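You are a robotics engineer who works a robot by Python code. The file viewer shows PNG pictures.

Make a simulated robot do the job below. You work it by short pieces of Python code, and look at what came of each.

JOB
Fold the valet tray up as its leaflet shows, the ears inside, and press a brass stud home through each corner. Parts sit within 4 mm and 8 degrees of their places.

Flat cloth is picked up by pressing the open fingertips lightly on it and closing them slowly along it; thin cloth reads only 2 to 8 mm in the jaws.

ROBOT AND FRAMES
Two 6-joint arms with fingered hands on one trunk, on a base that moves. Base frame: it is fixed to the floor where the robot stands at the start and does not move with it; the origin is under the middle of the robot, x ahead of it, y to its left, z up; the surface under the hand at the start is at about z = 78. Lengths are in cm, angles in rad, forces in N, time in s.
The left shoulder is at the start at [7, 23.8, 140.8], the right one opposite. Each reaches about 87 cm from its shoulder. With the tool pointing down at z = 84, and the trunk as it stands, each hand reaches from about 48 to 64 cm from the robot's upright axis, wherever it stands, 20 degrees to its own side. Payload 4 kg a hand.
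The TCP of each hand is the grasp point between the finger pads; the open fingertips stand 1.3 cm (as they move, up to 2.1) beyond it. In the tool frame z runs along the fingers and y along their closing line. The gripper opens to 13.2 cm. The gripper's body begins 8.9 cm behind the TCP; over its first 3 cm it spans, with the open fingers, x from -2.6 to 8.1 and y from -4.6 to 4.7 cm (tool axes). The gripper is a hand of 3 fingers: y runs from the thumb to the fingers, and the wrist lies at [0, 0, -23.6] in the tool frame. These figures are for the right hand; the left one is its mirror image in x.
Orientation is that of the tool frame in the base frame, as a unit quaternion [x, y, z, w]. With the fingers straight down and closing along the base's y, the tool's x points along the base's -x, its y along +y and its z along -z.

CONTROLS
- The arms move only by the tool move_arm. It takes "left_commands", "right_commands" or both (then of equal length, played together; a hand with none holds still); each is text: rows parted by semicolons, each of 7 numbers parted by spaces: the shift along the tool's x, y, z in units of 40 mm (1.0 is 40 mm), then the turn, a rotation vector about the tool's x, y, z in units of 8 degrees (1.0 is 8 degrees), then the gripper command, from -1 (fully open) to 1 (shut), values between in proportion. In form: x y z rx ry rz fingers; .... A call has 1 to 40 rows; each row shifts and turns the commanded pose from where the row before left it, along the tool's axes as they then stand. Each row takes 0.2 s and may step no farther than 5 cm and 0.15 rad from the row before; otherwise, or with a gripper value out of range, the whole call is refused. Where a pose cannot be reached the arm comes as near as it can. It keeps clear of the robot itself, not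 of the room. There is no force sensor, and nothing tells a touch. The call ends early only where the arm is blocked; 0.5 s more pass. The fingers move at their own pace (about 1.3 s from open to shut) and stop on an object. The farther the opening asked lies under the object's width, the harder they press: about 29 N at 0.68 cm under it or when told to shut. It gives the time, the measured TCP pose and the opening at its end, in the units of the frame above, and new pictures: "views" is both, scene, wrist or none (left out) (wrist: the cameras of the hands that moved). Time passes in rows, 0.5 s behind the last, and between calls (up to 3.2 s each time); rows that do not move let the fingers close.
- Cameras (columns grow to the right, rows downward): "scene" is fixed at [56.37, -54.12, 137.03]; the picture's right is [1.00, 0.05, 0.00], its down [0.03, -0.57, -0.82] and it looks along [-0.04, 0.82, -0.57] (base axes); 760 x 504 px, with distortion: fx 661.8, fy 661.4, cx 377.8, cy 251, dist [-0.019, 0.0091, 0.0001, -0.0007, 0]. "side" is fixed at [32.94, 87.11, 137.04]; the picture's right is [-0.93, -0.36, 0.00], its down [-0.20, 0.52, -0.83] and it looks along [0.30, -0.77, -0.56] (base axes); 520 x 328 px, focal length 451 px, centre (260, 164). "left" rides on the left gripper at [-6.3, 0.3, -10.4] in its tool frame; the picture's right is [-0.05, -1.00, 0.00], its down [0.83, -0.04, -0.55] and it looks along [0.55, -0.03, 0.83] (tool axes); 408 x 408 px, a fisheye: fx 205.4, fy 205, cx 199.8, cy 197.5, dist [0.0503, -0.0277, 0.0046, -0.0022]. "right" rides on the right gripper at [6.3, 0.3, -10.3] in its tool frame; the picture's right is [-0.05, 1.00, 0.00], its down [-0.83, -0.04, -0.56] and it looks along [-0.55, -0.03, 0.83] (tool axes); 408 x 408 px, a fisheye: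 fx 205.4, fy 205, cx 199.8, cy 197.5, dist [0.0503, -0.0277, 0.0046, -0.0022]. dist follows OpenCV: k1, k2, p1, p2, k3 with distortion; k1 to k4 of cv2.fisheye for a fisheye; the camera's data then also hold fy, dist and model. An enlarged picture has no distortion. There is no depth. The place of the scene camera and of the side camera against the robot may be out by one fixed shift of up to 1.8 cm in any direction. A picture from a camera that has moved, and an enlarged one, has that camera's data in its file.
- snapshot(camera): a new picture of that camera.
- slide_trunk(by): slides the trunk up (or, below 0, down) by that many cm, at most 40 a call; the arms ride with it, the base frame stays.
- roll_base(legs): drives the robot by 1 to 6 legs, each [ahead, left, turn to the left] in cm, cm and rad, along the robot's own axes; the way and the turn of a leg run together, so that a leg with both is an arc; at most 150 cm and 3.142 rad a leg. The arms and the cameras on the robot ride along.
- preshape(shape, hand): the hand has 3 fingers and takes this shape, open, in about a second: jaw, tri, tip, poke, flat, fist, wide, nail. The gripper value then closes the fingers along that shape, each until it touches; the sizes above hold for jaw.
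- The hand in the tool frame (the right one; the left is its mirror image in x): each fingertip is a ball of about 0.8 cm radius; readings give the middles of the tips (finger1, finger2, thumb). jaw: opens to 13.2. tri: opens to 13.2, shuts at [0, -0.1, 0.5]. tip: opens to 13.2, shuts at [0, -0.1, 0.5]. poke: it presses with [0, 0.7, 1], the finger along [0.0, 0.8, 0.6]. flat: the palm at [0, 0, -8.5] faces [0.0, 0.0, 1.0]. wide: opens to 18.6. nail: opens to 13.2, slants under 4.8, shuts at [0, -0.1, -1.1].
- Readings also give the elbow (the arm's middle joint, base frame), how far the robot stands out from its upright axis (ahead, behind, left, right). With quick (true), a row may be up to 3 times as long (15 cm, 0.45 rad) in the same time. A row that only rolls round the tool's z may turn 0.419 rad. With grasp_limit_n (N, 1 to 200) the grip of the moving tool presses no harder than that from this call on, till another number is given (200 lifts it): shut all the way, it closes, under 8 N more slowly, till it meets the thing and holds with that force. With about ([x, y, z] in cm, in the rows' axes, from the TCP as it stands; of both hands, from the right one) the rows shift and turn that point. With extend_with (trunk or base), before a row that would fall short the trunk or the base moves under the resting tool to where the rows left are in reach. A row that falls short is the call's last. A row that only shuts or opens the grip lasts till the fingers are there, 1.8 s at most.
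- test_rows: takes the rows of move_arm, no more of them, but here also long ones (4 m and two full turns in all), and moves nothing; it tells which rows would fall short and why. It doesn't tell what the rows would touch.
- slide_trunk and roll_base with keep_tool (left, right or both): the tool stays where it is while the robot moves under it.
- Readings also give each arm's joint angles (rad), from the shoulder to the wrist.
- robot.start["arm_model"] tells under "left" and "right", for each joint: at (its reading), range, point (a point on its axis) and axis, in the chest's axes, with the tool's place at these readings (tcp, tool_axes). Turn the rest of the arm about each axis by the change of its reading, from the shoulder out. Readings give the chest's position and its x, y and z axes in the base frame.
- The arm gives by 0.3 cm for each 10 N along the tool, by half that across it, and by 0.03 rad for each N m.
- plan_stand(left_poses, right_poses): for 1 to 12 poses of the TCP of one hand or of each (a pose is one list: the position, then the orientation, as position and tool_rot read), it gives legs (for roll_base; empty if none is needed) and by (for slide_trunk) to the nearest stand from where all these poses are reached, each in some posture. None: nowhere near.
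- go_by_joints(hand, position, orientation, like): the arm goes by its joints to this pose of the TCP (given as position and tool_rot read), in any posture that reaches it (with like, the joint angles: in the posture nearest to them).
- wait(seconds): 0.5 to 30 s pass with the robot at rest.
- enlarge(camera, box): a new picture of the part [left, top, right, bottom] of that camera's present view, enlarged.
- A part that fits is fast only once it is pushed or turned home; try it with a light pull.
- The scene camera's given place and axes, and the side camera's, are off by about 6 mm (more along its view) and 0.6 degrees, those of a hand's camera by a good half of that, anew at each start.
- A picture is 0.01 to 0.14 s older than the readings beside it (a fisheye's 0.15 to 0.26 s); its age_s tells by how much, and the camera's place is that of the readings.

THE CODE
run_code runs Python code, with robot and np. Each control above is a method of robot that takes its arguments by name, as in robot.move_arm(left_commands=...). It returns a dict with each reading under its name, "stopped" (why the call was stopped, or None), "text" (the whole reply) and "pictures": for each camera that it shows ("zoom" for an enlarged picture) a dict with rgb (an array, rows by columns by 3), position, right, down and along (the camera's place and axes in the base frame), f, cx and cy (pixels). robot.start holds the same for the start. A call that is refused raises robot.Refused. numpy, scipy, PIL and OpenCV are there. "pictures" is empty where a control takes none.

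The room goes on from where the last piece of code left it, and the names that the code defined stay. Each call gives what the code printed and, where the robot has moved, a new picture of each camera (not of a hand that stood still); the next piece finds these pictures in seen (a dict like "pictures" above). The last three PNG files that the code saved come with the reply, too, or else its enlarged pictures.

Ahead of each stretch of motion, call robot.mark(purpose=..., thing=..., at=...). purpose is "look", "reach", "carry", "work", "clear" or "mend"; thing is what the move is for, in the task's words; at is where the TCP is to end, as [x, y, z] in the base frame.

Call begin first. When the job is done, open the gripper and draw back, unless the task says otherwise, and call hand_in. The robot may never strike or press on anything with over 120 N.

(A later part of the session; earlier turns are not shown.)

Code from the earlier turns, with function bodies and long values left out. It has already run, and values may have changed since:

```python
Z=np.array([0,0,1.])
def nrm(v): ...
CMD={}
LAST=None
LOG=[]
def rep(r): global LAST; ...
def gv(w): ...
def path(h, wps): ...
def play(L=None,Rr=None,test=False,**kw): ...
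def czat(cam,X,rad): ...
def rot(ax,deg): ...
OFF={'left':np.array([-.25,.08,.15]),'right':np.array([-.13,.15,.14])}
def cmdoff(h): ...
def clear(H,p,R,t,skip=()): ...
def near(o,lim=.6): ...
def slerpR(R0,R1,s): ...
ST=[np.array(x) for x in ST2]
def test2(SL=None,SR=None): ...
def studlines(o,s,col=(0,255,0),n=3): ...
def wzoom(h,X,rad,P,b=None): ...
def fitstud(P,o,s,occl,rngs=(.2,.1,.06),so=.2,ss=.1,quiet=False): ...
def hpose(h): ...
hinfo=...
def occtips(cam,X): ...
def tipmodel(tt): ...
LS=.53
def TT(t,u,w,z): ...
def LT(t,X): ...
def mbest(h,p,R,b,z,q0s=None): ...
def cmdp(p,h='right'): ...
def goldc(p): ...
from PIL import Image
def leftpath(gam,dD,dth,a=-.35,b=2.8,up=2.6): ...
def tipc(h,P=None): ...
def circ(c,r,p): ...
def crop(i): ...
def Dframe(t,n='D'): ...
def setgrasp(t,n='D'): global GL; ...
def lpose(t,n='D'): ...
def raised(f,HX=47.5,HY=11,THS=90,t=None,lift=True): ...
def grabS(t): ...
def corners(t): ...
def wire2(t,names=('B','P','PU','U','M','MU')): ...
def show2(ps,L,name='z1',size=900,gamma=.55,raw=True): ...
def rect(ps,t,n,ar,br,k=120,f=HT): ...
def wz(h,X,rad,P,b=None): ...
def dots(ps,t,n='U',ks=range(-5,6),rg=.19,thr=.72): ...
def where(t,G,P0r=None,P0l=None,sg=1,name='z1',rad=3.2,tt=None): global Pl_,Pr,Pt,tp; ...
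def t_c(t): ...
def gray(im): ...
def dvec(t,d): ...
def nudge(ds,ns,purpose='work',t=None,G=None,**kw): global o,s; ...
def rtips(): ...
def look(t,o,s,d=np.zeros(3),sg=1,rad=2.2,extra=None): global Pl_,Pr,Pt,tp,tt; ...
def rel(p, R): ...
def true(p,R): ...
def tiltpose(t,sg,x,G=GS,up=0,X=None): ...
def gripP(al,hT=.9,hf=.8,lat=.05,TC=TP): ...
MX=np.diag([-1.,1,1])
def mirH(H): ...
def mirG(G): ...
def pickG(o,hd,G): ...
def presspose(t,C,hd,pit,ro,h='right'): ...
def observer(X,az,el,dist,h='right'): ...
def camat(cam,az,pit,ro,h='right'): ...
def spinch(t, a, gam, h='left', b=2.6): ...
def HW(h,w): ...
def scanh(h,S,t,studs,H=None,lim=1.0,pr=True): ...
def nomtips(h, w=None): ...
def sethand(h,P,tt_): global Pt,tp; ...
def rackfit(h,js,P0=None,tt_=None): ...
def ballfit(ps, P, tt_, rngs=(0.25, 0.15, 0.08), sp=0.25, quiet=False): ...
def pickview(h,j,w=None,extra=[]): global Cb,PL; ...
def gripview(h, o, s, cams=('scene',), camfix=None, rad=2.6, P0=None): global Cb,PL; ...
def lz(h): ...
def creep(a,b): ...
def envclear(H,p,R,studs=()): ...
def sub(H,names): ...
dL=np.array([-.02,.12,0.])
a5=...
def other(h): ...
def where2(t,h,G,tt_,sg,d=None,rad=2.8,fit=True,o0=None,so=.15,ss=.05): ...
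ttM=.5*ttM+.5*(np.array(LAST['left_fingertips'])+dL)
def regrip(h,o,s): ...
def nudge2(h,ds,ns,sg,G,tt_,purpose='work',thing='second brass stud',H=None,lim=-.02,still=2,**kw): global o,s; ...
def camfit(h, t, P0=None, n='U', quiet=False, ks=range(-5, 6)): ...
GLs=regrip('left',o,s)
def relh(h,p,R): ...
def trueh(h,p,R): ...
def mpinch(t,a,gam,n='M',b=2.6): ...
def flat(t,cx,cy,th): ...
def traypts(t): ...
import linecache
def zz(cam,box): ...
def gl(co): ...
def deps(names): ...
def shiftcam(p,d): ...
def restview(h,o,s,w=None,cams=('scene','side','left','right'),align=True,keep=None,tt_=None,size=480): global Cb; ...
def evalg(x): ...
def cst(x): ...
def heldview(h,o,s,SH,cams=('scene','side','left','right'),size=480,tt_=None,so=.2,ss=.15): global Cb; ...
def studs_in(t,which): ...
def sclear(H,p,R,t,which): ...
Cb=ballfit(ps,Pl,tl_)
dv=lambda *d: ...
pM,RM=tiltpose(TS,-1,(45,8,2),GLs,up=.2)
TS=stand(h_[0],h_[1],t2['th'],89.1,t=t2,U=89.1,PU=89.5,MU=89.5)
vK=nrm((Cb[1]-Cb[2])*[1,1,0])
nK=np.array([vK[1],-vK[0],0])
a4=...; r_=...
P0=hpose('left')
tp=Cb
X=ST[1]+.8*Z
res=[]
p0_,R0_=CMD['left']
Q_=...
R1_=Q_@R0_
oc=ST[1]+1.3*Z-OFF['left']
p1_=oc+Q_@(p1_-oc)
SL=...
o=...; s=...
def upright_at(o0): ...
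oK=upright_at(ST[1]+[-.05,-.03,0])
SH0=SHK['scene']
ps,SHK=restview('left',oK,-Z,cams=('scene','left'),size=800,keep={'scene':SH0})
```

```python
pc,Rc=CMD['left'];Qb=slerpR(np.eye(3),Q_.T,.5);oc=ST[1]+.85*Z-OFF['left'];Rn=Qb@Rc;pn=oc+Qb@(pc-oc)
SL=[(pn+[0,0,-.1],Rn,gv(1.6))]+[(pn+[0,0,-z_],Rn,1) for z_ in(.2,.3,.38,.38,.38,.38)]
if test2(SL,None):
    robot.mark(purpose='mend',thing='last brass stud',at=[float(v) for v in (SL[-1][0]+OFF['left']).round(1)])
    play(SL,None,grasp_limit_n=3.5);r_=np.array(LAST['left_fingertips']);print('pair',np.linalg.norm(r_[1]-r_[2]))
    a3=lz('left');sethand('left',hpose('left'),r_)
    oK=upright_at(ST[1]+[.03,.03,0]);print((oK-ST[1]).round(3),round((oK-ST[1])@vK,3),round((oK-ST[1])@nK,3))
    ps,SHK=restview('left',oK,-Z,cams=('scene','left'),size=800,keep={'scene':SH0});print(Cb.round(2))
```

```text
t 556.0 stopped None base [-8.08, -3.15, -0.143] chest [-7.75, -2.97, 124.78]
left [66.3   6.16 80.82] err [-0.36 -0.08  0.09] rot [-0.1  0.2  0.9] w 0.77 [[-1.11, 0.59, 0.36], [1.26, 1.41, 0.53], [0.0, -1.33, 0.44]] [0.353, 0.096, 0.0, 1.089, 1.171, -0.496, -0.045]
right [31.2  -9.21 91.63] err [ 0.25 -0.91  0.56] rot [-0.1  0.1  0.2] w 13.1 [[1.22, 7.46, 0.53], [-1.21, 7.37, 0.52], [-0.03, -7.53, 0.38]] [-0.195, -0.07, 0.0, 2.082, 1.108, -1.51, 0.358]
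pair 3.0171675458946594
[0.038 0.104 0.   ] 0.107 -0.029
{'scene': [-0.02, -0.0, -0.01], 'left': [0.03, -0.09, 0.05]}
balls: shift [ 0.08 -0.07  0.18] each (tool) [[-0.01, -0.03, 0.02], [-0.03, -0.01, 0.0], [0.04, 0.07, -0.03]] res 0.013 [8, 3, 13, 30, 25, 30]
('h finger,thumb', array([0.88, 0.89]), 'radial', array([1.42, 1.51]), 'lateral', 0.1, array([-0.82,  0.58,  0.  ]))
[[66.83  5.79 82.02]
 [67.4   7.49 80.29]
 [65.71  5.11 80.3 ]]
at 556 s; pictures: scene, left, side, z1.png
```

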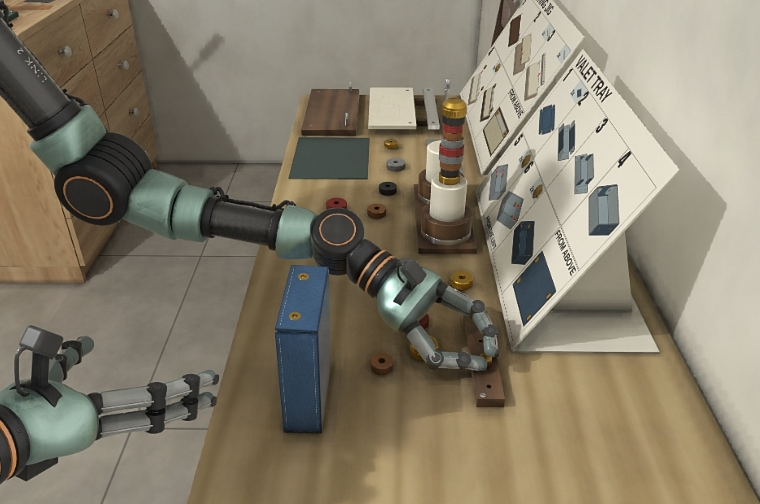

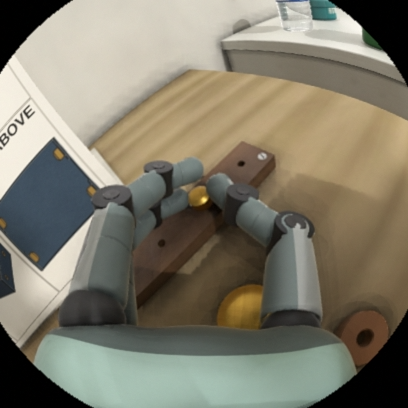

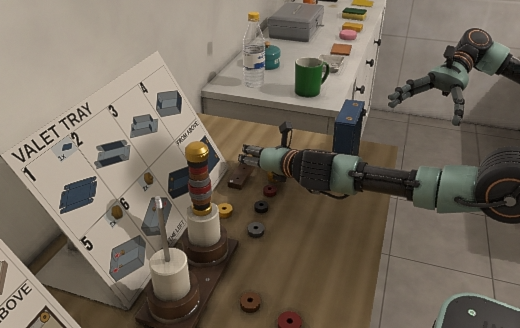

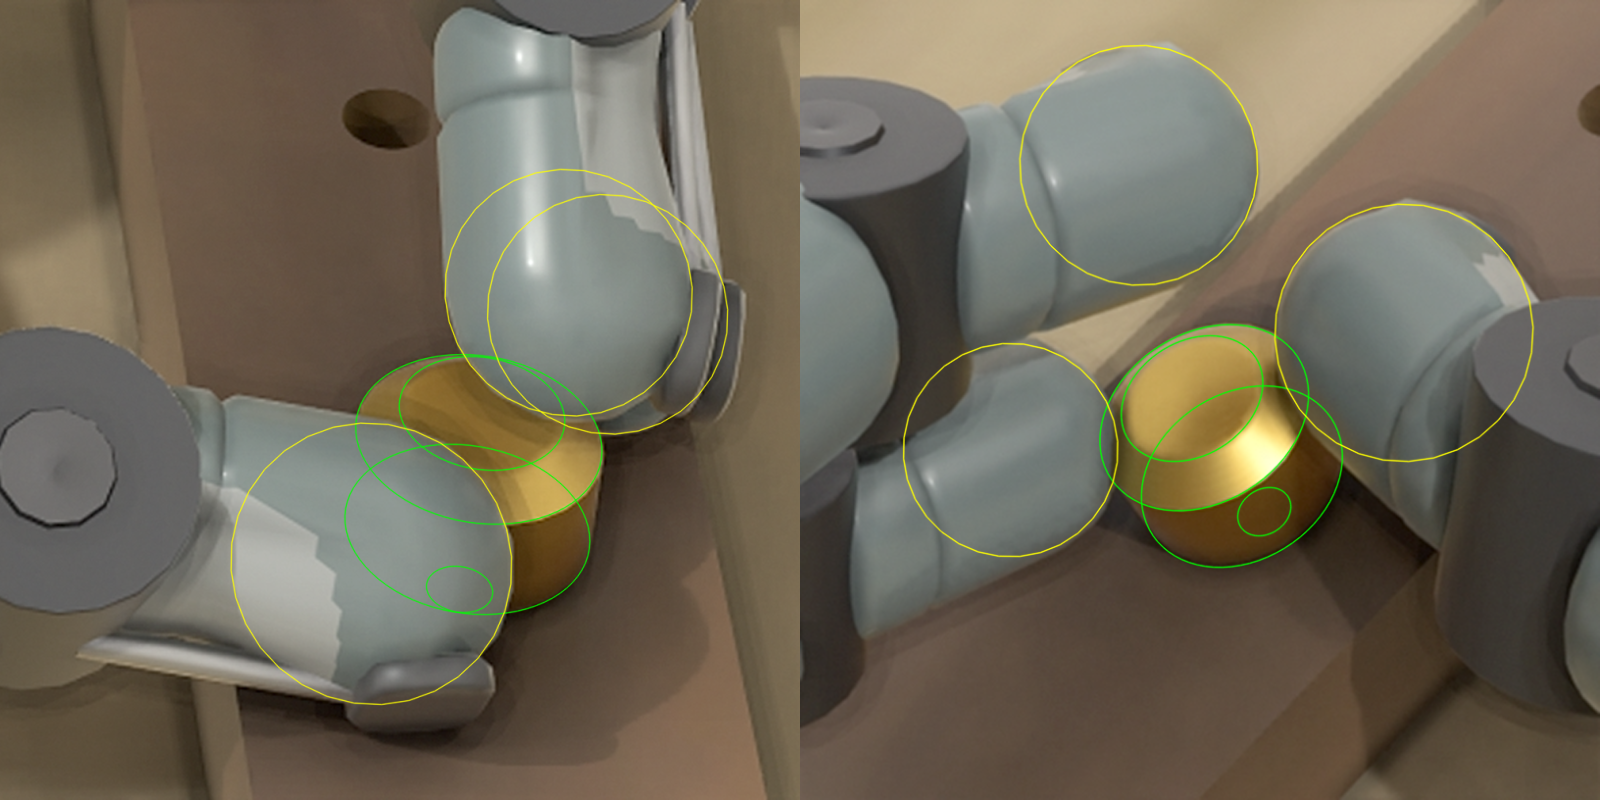

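```python
def liftcheck(d_,ns=2):
    global o,s,a4,r_,Cb,tp
    p0_,R0_=CMD['left'];SL=path('left',[(ns,p0_+d_,R0_,1),(2,None,None,None)])
    if not test2(SL): return
    robot.mark(purpose='carry',thing='last brass stud',at=[float(v) for v in pM.round(1)])
    play(SL,None);r_=np.array(LAST['left_fingertips']);print('pair',np.linalg.norm(r_[1]-r_[2]))
    a4=lz('left');print('slip',creep(a3,a4));Image.fromarray(np.hstack([a3,a4,np.clip(128+3*(a3.astype(int)-a4),0,255).astype(np.uint8)])).save('z2.png')
    o,s=heldview('left',o+d_*[1,1,.7],s,SHK,cams=('scene','left'),size=700);print((o-ST[1]).round(2),'tip v,n',np.round([(o+LS*s-ST[1])@vK,(o+LS*s-ST[1])@nK],2),'tilt',np.degrees([s@vK,s@nK]).round(1))
o,s=oK.copy(),-Z.astype(float);SHK['left']=SHK['left']+[-.04,.0,-.06]
liftcheck(-.07*vK+.05*nK+[0,0,.33])
```

```text
t 557.1 stopped None base [-8.08, -3.15, -0.143] chest [-7.7, -2.94, 124.78]
left [66.35  6.16 81.14] err [-0.31  0.01  0.08] rot [-0.2  0.2  0.7] w 0.76 [[-1.11, 0.59, 0.36], [1.26, 1.41, 0.53], [0.0, -1.33, 0.44]] [0.353, 0.096, 0.0, 1.096, 1.157, -0.499, -0.031]
right [31.22 -9.19 91.63] err [ 0.27 -0.89  0.56] rot [-0.1  0.1  0.2] w 13.1 [[1.22, 7.46, 0.53], [-1.21, 7.37, 0.52], [-0.03, -7.53, 0.38]] [-0.195, -0.07, 0.0, 2.084, 1.108, -1.51, 0.36]
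pair 3.0171675458946594
slip [0.03560911 0.02366672]
balls: shift [ 0.08 -0.1   0.07] each (tool) [[-0.01, -0.03, 0.02], [-0.03, -0.04, -0.01], [0.05, 0.1, -0.03]] res 0.023 [4, 4, 13, 30, 25, 30]
stud fit: shift [ 0.02 -0.   -0.08] tilt deg [-0.5 -2.1] res 0.01 [47, 78]
('h finger,thumb', array([0.98, 0.91]), 'radial', array([1.35, 1.52]), 'lateral', 0.09, array([-0.82,  0.57, -0.02])) o [66.52  6.28 79.56] s [-0.004 -0.037 -0.999]
[ 0.06 -0.01  0.15] tip v,n [0.   0.06] tilt [-1.9  1. ]
at 557 s; pictures: scene, side, z2.png, z1.png
```

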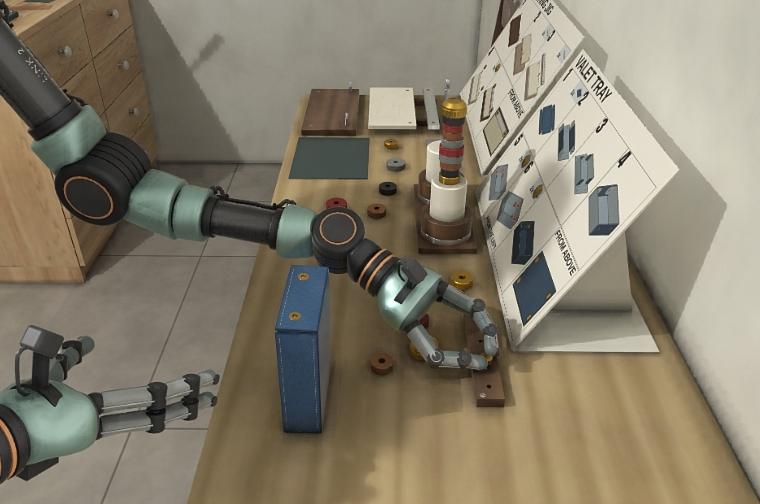

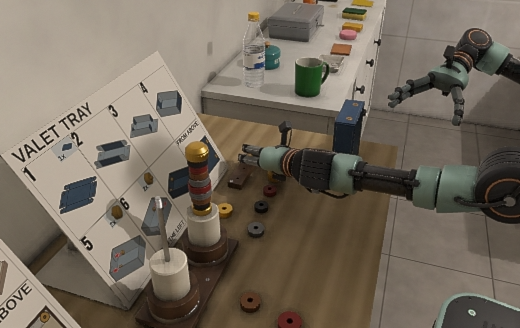

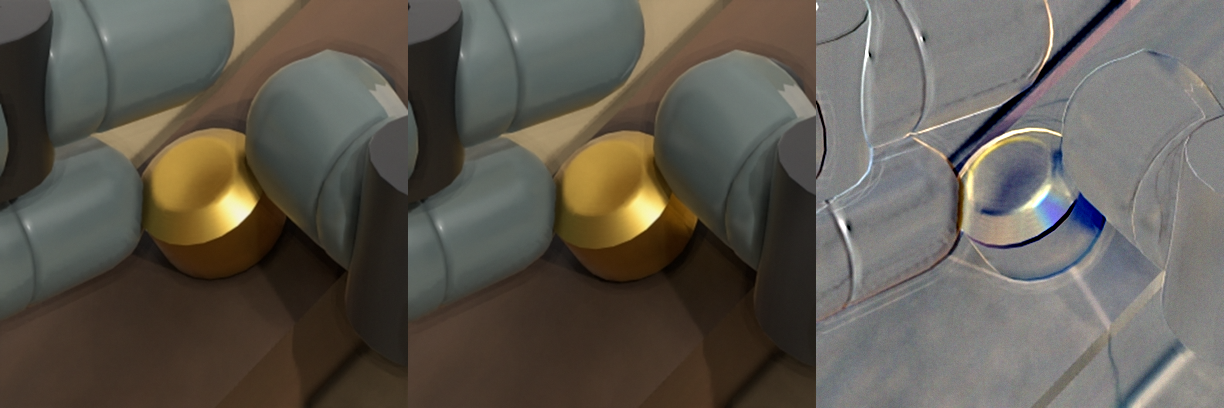

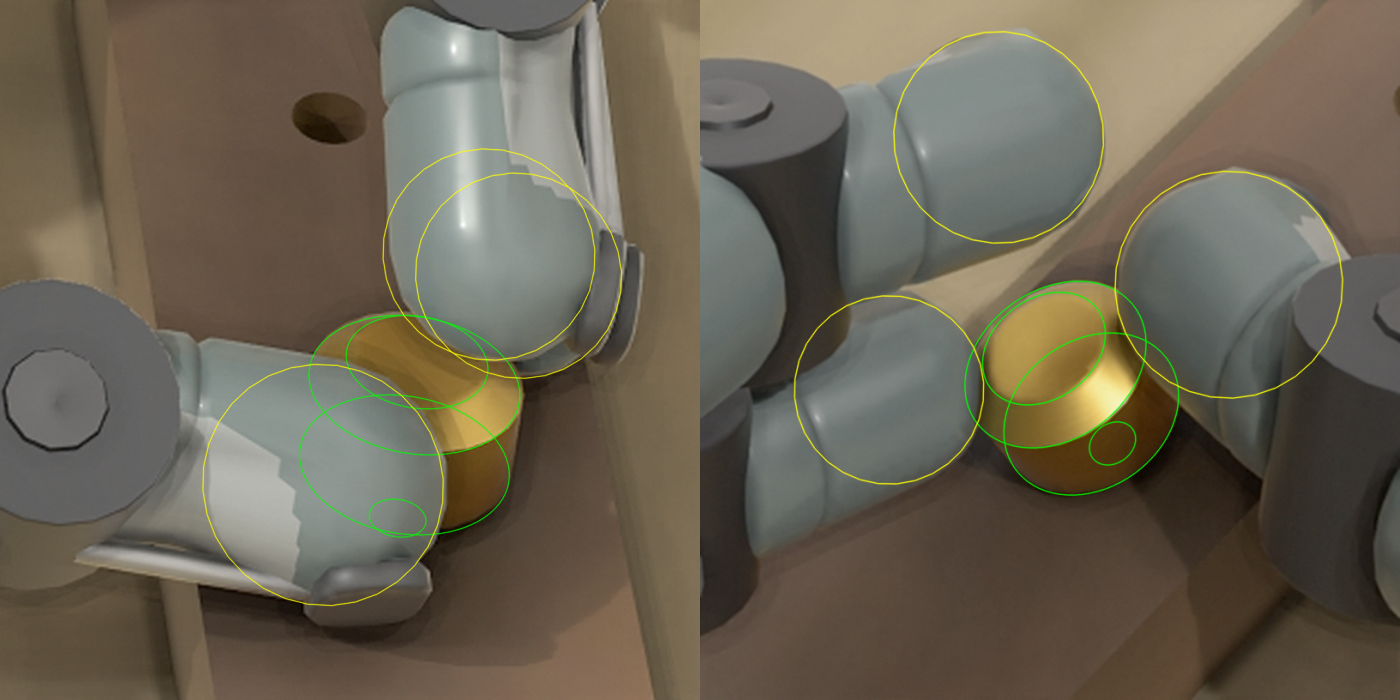

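```python
a3b=a4.copy()
liftcheck(-.04*nK+[0,0,.5],3);print('since last',creep(a3b,a4))
```

```text
t 558.1 stopped None base [-8.08, -3.15, -0.143] chest [-7.77, -3.01, 124.82]
left [66.19  6.01 81.49] err [-0.44 -0.17 -0.07] rot [-0.2  0.2  0.7] w 0.76 [[-1.11, 0.59, 0.36], [1.26, 1.41, 0.53], [0.0, -1.33, 0.44]] [0.347, 0.094, 0.0, 1.119, 1.127, -0.506, 0.003]
right [31.23 -9.19 91.62] err [ 0.28 -0.89  0.55] rot [-0.1  0.1  0.2] w 13.1 [[1.22, 7.46, 0.53], [-1.21, 7.37, 0.52], [-0.03, -7.53, 0.38]] [-0.195, -0.07, 0.0, 2.082, 1.108, -1.51, 0.36]
pair 3.0171675458946594
slip [0.03707571 0.02633237]
balls: shift [ 0.09 -0.11  0.04] each (tool) [[-0.0, -0.02, 0.03], [-0.05, -0.03, -0.03], [0.06, 0.07, -0.01]] res 0.014 [6, 1, 13, 30, 25, 30]
stud fit: shift [ 0.03 -0.02  0.08] tilt deg [ 1.9 -1.1] res 0.008 [46, 79]
('h finger,thumb', array([1.08, 0.89]), 'radial', array([1.34, 1.54]), 'lateral', 0.07, array([-0.83,  0.56,  0.01])) o [66.48  6.28 80.  ] s [-0.042 -0.043 -0.998]
[ 0.02 -0.02  0.58] tip v,n [-0.04  0.02] tilt [-3.4 -0.5]
since last [0.00459896 0.00452498]
at 558 s; pictures: scene, left, side, z2.png, z1.png
```

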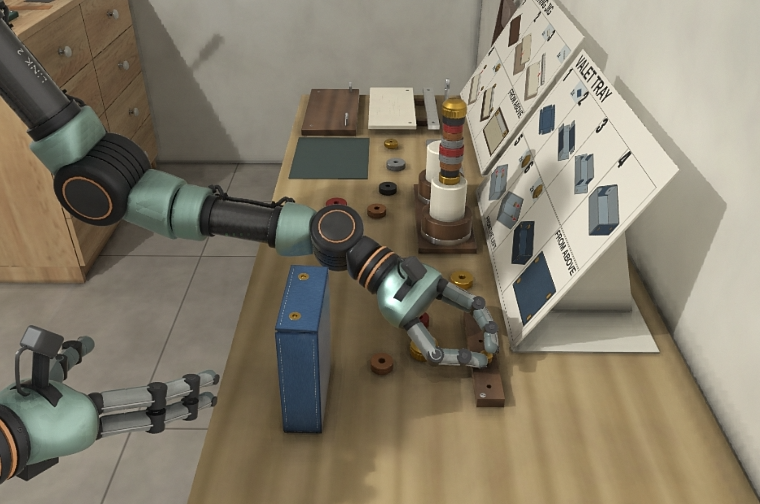

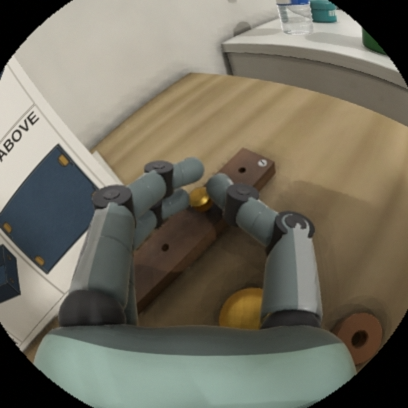

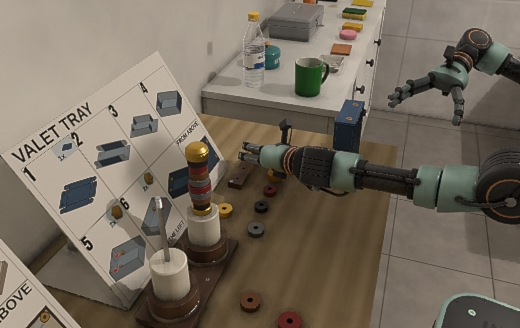

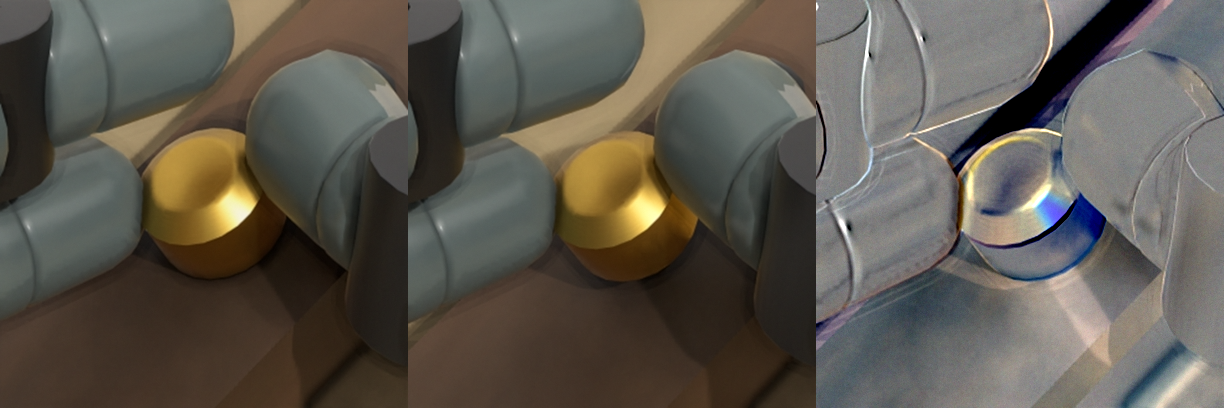

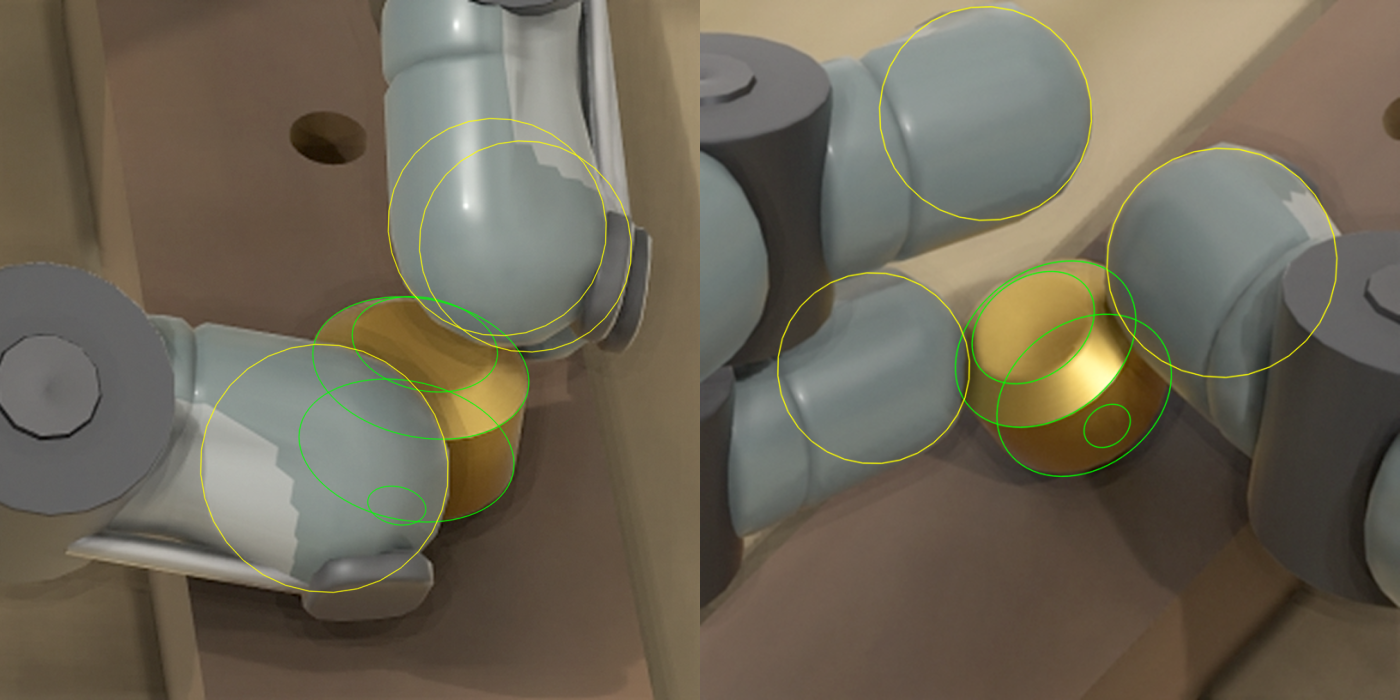

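```python
r=robot.wait(seconds=4);a6=lz('left');print('creep in 4 s',creep(a4,a6),r['left_fingertips'],r['left_grip_width'])
Image.fromarray(np.vstack([np.hstack([a5,a6]),np.hstack([a3,np.clip(128+6*(a4.astype(int)-a6),0,255).astype(np.uint8)])])).resize((1300,1300),Image.BICUBIC).save('z2.png')
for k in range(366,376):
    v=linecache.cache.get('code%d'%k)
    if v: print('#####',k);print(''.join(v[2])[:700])
print([(l['time_s'],l['left_grip_width'],l['left_fingertips']) for l in LOG if 400<l['time_s']<440])
```

```text
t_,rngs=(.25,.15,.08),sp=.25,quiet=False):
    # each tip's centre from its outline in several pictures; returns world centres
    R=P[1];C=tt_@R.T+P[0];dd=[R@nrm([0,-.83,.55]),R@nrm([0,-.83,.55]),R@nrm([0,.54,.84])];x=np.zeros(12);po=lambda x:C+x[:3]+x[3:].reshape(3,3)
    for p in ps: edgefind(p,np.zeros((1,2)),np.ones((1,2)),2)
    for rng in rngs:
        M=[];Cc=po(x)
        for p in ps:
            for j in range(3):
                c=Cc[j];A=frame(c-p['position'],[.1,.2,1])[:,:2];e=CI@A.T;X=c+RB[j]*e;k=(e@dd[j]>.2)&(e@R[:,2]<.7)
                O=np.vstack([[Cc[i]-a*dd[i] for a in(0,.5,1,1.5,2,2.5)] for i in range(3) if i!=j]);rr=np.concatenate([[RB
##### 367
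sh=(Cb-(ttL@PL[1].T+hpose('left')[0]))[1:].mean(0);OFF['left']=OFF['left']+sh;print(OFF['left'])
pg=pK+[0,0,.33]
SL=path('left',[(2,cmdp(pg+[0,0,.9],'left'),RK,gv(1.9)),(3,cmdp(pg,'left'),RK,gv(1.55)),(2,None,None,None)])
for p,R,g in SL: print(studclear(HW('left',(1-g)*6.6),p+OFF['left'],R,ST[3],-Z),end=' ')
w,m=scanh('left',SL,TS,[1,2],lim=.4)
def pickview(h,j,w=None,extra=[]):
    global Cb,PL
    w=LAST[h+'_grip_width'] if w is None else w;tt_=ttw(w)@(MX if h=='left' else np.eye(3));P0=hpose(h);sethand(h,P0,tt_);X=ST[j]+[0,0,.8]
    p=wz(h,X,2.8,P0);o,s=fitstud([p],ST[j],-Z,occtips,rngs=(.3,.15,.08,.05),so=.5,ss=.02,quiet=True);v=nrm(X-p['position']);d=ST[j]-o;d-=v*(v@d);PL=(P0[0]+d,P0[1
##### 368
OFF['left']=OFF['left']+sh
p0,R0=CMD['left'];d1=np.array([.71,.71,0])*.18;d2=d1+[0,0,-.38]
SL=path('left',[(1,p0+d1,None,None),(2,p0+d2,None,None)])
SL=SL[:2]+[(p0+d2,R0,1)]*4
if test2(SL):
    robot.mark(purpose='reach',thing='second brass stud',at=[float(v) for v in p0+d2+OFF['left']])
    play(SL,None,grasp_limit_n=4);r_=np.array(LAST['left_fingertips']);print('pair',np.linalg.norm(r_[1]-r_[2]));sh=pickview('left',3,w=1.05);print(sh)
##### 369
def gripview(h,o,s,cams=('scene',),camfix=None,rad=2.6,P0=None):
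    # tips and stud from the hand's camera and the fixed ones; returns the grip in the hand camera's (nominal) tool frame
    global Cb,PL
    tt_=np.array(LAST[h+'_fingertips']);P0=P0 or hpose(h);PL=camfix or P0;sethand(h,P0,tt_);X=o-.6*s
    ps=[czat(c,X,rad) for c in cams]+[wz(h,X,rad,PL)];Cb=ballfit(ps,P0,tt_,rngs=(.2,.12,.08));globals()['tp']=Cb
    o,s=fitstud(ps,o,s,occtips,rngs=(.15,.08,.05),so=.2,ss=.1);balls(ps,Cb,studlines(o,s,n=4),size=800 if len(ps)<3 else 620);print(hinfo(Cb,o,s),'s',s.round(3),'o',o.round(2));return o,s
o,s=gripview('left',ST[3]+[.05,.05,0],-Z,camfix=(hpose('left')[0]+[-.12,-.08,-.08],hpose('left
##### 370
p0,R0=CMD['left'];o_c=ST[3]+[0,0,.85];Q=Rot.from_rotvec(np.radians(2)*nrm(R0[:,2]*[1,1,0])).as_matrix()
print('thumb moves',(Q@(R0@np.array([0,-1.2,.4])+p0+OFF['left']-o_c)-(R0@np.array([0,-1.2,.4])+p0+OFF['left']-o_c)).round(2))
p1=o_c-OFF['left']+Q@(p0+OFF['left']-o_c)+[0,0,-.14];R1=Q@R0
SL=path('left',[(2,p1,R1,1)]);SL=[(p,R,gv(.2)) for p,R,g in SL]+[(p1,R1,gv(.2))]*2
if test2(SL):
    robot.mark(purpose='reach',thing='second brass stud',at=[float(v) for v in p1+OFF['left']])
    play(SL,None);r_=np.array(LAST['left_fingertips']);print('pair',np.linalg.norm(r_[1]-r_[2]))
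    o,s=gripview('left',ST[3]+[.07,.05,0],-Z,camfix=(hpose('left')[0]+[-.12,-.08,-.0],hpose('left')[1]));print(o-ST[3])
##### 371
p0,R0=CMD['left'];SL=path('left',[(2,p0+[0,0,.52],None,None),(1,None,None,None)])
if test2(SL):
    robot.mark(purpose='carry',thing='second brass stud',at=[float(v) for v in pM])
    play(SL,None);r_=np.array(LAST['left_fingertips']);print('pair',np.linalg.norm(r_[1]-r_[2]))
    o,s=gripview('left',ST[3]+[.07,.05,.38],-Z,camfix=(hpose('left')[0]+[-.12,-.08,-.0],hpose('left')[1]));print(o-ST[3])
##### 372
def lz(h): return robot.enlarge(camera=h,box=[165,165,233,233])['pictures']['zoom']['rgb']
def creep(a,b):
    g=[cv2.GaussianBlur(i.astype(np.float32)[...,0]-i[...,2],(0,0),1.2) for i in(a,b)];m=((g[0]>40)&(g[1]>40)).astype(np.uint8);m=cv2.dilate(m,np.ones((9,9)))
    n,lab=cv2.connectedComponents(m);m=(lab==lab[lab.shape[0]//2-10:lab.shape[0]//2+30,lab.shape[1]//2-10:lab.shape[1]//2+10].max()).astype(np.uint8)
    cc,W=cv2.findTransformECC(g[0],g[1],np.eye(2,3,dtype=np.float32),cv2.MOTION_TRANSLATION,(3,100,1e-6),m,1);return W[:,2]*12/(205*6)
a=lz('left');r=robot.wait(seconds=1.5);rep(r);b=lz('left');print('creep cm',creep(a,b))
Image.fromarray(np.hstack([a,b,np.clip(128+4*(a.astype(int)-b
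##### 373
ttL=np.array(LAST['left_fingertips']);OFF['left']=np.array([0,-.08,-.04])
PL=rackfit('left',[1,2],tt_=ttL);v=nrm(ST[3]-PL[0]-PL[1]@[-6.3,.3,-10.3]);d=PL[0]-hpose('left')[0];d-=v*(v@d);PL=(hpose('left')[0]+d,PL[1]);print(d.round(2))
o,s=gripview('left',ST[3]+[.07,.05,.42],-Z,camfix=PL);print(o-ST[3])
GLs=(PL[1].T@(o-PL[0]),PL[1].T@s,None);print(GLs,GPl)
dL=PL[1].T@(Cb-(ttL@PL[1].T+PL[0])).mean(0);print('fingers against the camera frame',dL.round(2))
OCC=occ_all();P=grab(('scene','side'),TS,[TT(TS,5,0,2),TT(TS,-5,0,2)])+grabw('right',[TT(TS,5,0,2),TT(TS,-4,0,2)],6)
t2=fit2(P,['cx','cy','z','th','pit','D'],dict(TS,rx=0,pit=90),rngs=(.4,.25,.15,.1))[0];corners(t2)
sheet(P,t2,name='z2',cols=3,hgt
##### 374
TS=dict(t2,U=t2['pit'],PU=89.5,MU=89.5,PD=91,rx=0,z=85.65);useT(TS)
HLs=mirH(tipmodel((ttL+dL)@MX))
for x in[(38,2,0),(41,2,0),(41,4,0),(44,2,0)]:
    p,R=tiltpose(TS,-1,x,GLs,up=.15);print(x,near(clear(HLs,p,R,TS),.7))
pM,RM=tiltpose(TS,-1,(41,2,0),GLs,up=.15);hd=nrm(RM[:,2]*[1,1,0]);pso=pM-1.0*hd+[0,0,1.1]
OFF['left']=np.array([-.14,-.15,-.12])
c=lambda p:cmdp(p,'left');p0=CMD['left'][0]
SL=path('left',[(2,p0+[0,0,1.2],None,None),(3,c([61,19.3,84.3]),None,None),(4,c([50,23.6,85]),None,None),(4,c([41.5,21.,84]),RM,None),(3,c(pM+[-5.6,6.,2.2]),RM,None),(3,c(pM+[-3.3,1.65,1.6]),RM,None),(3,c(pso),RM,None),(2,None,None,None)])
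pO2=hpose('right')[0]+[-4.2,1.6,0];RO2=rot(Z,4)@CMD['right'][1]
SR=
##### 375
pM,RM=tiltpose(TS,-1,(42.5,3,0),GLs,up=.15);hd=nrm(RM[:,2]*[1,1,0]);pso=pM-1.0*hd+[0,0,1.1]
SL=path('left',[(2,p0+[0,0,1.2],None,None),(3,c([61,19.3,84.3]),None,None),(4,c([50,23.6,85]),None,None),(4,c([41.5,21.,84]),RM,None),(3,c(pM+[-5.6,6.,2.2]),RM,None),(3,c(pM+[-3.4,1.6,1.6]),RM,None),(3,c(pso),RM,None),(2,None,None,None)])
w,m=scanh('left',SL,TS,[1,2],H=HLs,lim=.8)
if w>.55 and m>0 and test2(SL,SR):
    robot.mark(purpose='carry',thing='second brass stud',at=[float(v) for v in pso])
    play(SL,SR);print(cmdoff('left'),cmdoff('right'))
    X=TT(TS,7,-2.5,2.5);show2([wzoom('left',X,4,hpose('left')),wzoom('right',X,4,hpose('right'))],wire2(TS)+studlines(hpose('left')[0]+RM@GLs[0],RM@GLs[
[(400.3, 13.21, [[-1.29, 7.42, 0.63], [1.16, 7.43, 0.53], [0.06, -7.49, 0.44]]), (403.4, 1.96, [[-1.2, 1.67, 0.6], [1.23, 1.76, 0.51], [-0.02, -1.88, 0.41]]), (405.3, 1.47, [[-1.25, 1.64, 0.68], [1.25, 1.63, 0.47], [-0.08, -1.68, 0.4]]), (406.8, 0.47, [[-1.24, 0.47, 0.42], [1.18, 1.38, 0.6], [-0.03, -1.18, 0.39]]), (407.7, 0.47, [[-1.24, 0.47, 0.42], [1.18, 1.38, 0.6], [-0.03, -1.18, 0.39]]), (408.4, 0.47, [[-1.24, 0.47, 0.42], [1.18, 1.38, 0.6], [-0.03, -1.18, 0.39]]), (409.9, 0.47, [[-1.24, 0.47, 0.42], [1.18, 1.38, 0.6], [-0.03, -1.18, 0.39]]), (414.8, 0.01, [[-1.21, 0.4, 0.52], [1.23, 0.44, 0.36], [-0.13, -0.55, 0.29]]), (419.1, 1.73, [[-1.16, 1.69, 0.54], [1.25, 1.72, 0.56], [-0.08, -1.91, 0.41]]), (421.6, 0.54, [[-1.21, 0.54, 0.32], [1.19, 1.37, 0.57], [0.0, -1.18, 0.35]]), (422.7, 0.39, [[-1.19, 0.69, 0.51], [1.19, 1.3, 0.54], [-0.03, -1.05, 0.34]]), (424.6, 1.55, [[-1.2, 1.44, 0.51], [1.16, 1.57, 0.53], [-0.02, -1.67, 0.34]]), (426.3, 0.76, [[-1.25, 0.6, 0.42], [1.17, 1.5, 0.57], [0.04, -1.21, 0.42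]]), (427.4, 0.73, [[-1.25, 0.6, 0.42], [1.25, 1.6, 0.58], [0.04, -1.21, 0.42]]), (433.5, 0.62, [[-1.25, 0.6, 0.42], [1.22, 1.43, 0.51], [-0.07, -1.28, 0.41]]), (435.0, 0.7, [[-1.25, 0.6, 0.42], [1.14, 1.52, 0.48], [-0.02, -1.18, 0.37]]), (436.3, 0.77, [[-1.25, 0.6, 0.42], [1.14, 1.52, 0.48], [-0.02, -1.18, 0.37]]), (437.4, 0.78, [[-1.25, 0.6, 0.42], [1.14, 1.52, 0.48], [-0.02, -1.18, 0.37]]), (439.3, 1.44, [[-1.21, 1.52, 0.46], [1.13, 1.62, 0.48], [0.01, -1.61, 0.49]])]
at 562 s; pictures: scene, side, z2.png
```

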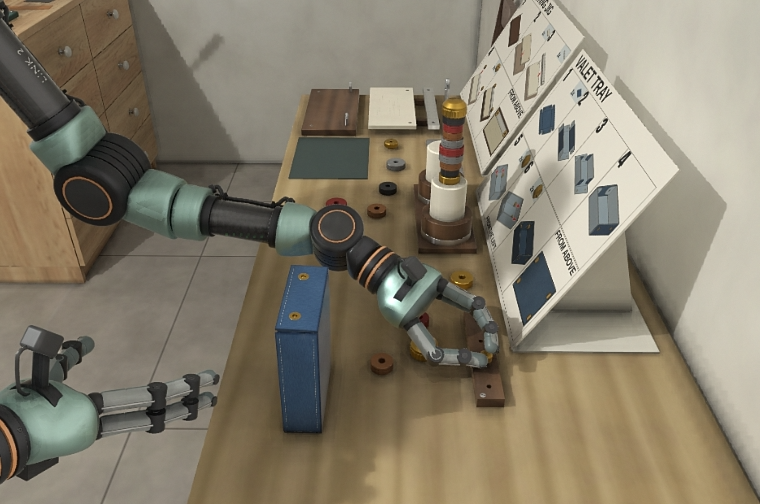

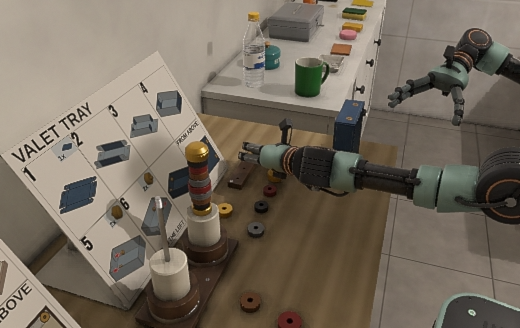

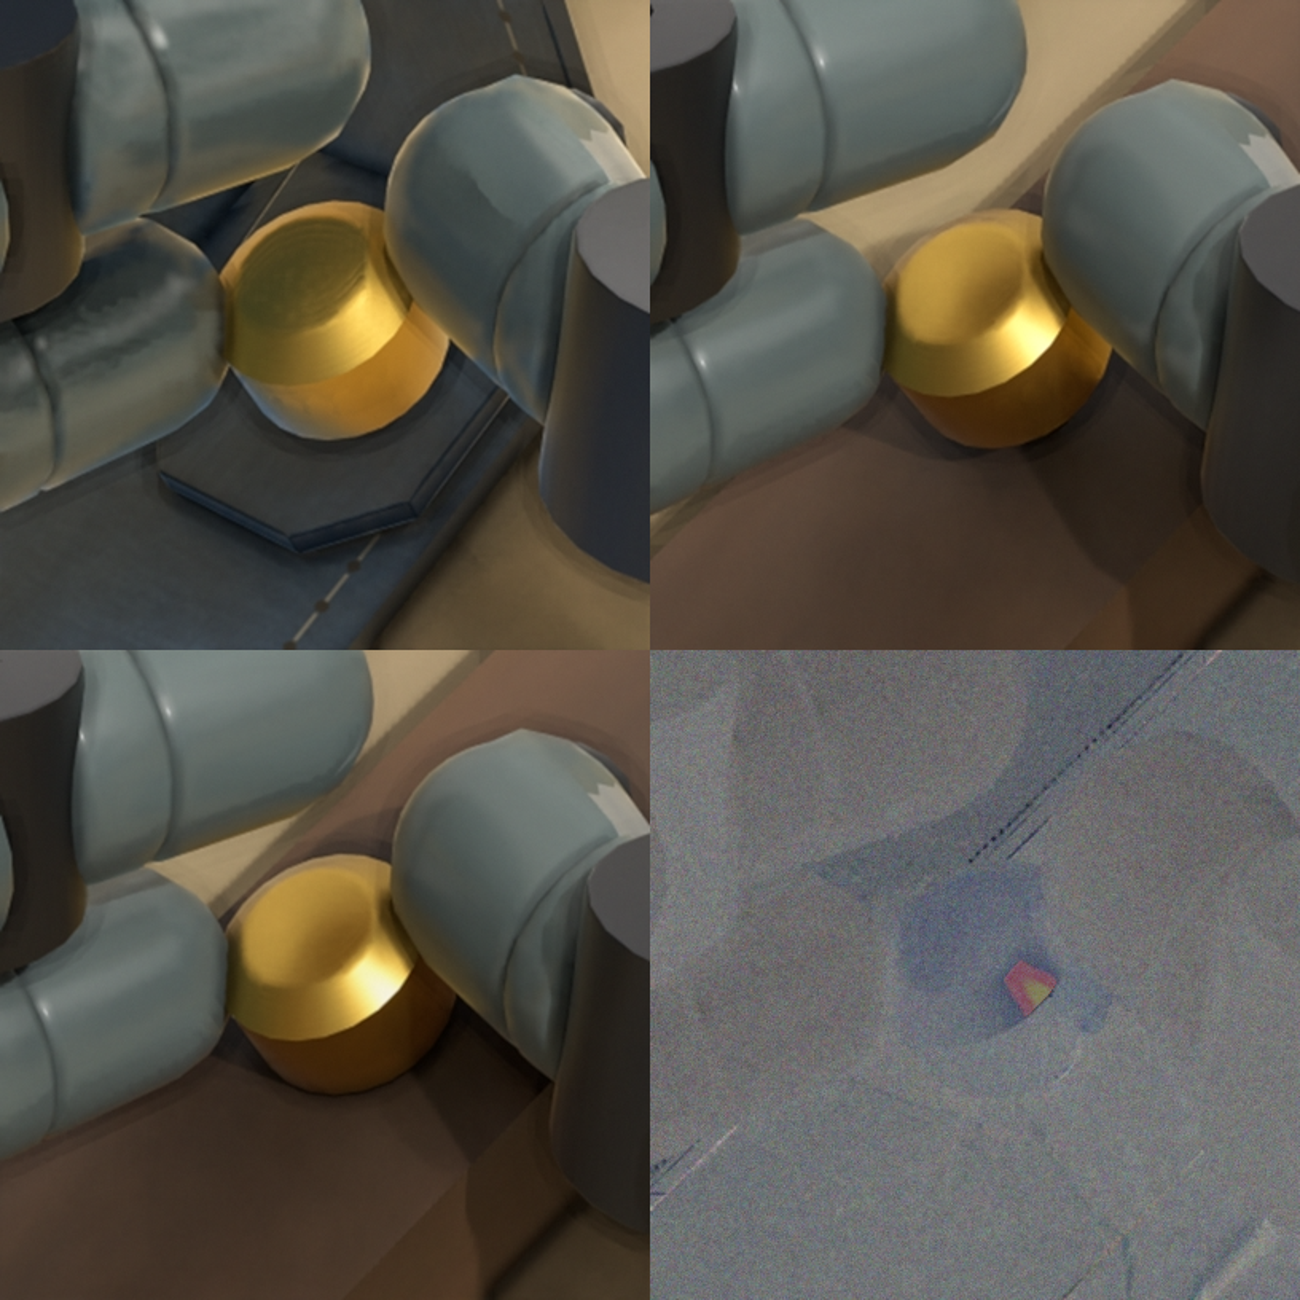

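```python
rep(r);Pcam=(hpose('left')[0]+SHK['left'],hpose('left')[1])
GN=(Pcam[1].T@(o-Pcam[0]),Pcam[1].T@s,None);ttN=(Cb-Pcam[0])@Pcam[1];print(GN,GLs);print(ttN.round(2),ttM.round(2),r_)
# the same grip as last time, shifted by what the two close-ups show
sh_=creep(a5,a6);print(sh_)
ttN=.5*ttN+.5*(r_+dL);HLn=mirH(tipmodel(ttN@MX))
for x_ in[(44,6,2),(45,8,2),(46,8,4),(43,7,1)]:
    p,R=tiltpose(TS,-1,x_,GN,up=.18);print(x_,near(clear(HLn,p,R,TS),.7),sclear(HLn,p,R,TS,[(1,1),(-1,1),(-1,-1)]),mbest('left',p,R,np.array(LAST['robot x, y, heading']),124.85,[[-.2,-.1,0,1.7,1.,-.7,.2]])[0])
pM,RM=tiltpose(TS,-1,(45,8,2),GN,up=.18);tipM=LT(TS,pM+RM@(GN[0]+LS*GN[1]));print(tipM)
pso=pM+np.array([-1.15,.6,1.15]);cl_=lambda p:cmdp(p,'left');p0_,R0_=CMD['left']
SL=path('left',[(3,p0_+[0,0,1.2],None,None),(5,cl_([61.3,10.6,83.6]),slerpR(R0_,RM,.15),None),(6,cl_([51.8,13.6,84.]),slerpR(R0_,RM,.6),None),(6,cl_([41.2,11.4,83.6]),RM,None),(5,cl_(pM+[-5.8,6.,2.2]),RM,None),(3,cl_(pM+[-3.6,1.4,1.6]),RM,None),(3,cl_(pso),RM,None),(2,None,None,None)])
w,m=scanh('left',SL,TS,[],H=HLn,lim=1.3);print(np.linalg.norm(np.diff([p for p,R,g in SL],axis=0),axis=1).round(1),len(SL))
print([sclear(HLn,p+OFF['left'],R,TS,[(1,1)])[0] for p,R,g in SL[-12:]])
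```

```text
t 562.1 stopped None base [-8.08, -3.15, -0.143] chest [-7.78, -3.0, 124.82]
left [66.2   6.01 81.5 ] err [-0.43 -0.17 -0.06] rot [-0.2  0.3  0.9] w 0.76 [[-1.11, 0.59, 0.36], [1.26, 1.41, 0.53], [0.0, -1.33, 0.44]] [0.347, 0.094, 0.0, 1.119, 1.127, -0.506, 0.003]
right [31.22 -9.19 91.63] err [ 0.27 -0.89  0.56] rot [-0.1  0.1  0.2] w 13.1 [[1.22, 7.46, 0.53], [-1.21, 7.37, 0.52], [-0.03, -7.53, 0.38]] [-0.195, -0.07, 0.0, 2.082, 1.108, -1.51, 0.358]
(array([ 1.46420676, -0.23475845,  0.79473538]), array([ 0.83445074, -0.44754276,  0.32155472]), None) (array([ 1.41636869, -0.01571114,  0.81881655]), array([ 0.83068642, -0.41890249,  0.3667162 ]), None)
[[-1.17  0.63  0.45]
 [ 1.15  1.45  0.57]
 [-0.   -1.19  0.5 ]] [[-1.25  0.71  0.43]
 [ 1.2   1.61  0.56]
 [-0.05 -1.12  0.41]] [[-1.11  0.59  0.36]
 [ 1.26  1.41  0.53]
 [ 0.   -1.33  0.44]]
[-0.13466391 -0.19820467]
(44, 6, 2) {'B': (0.29, 'f-1mid'), 'M': (-0.0, 'Tnail'), 'MU': (0.24, 'Tdist'), 'U': (0.56, 'Tdist'), 'table': (0.39, 'Tprox')} (1.53, 'f-1mid') 0.11
(45, 8, 2) {'B': (0.25, 'f-1mid'), 'P': (0.62, 'f-1prox'), 'M': (0.06, 'Tnail'), 'MU': (0.27, 'Tdist'), 'U': (0.58, 'Tdist'), 'table': (0.36, 'Tprox')} (1.32, 'f-1mid') 0.13
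(46, 8, 4) {'B': (0.29, 'f-1mid'), 'P': (0.6, 'f-1prox'), 'M': (0.07, 'Tnail'), 'MU': (0.21, 'Tdist'), 'U': (0.52, 'Tdist'), 'table': (0.12, 'Tprox')} (1.34, 'f-1mid') 0.14
(43, 7, 1) {'B': (0.3, 'f-1mid'), 'M': (0.0, 'Tnail'), 'MU': (0.28, 'Tdist'), 'U': (0.61, 'Tdist'), 'table': (0.51, 'Tprox')} (1.41, 'f-1mid') 0.11
[ 7.47 -3.43  2.49]
0 {'rack': (1.2, 'Tnail')}
28 {'P': (1.03, 'f-1prox')}
29 {'P': (0.83, 'f-1prox'), 'M': (1.21, 'Tnail')}
30 {'P': (0.66, 'f-1prox'), 'M': (0.83, 'Tnail')}
31 {'P': (0.66, 'f-1prox'), 'M': (0.83, 'Tnail')}
32 {'P': (0.66, 'f-1prox'), 'M': (0.83, 'Tnail')}
least clearance 0.66 margin 0.13
[0.4 0.3 0.5 1.2 1.6 1.7 1.5 1.5 1.6 1.7 1.8 1.8 1.7 1.8 2.  2.1 2.  1.7
 1.3 1.3 1.7 1.9 1.9 1.7 1.8 2.  1.4 1.1 1.1 0.5 0.  0. ] 33
[5.82, 4.77, 4.03, 3.74, 3.5, 3.18, 2.94, 2.57, 2.26, 2.19, 2.19, 2.19]
at 562 s; pictures: none, as the robot has not moved
```

```python
SL=path('left',[(3,p0_+[0,0,1.2],None,None),(5,cl_([61.3,10.6,83.6]),slerpR(R0_,RM,.15),None),(6,cl_([51.8,13.6,84.]),slerpR(R0_,RM,.6),None),(6,cl_([41.2,11.4,83.6]),RM,None),(5,cl_(pM+[-5.8,6.,2.2]),RM,None),(4,cl_(pM+[-3.3,1.3,1.5]),RM,None),(2,None,None,None)])
w,m=scanh('left',SL,TS,[],H=HLn,lim=1.3)
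if w>.9 and m>.03 and test2(SL):
    robot.mark(purpose='carry',thing='last brass stud',at=[float(v) for v in pM.round(1)])
    play(SL,None);print(cmdoff('left'),cmdoff('right'));a7=lz('left');Image.fromarray(np.hstack([a6,a7])).save('z2.png')
    X=TT(TS,7,-2.5,2.5);show2([wzoom('left',X,4,hpose('left')),wzoom('right',X,4,hpose('right'))],wire2(TS)+studlines(hpose('left')[0]+RM@GN[0],RM@GN[1],n=4),size=800)
```

```text
0 {'rack': (1.2, 'Tnail')}
27 {'P': (1.22, 'f-1prox')}
28 {'P': (1.18, 'f-1prox')}
29 {'P': (1.18, 'f-1prox')}
30 {'P': (1.18, 'f-1prox')}
least clearance 1.18 margin 0.14
t 568.4 stopped None base [-8.08, -3.15, -0.143] chest [-7.85, -3.06, 124.81]
left [41.09 -1.26 82.15] err [-0.38 -0.2   0.4 ] rot [-0.4  0.1  0.9] w 0.76 [[-1.11, 0.59, 0.36], [1.28, 1.26, 0.53], [0.0, -1.33, 0.44]] [-0.354, -0.063, 0.0, 1.799, 1.347, -0.639, -0.356]
right [31.22 -9.2  91.63] err [ 0.27 -0.9   0.56] rot [-0.1  0.1  0.2] w 13.1 [[1.22, 7.46, 0.53], [-1.21, 7.37, 0.52], [-0.03, -7.53, 0.38]] [-0.194, -0.07, 0.0, 2.079, 1.108, -1.51, 0.36]
(array([-0.37, -0.36,  0.29]), array([-0.  ,  0.17,  0.11])) (array([ 0.22, -1.04,  0.5 ]), array([0.05, 0.15, 0.06]))
at 568 s; pictures: scene, left, side, z2.png, z1.png
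```

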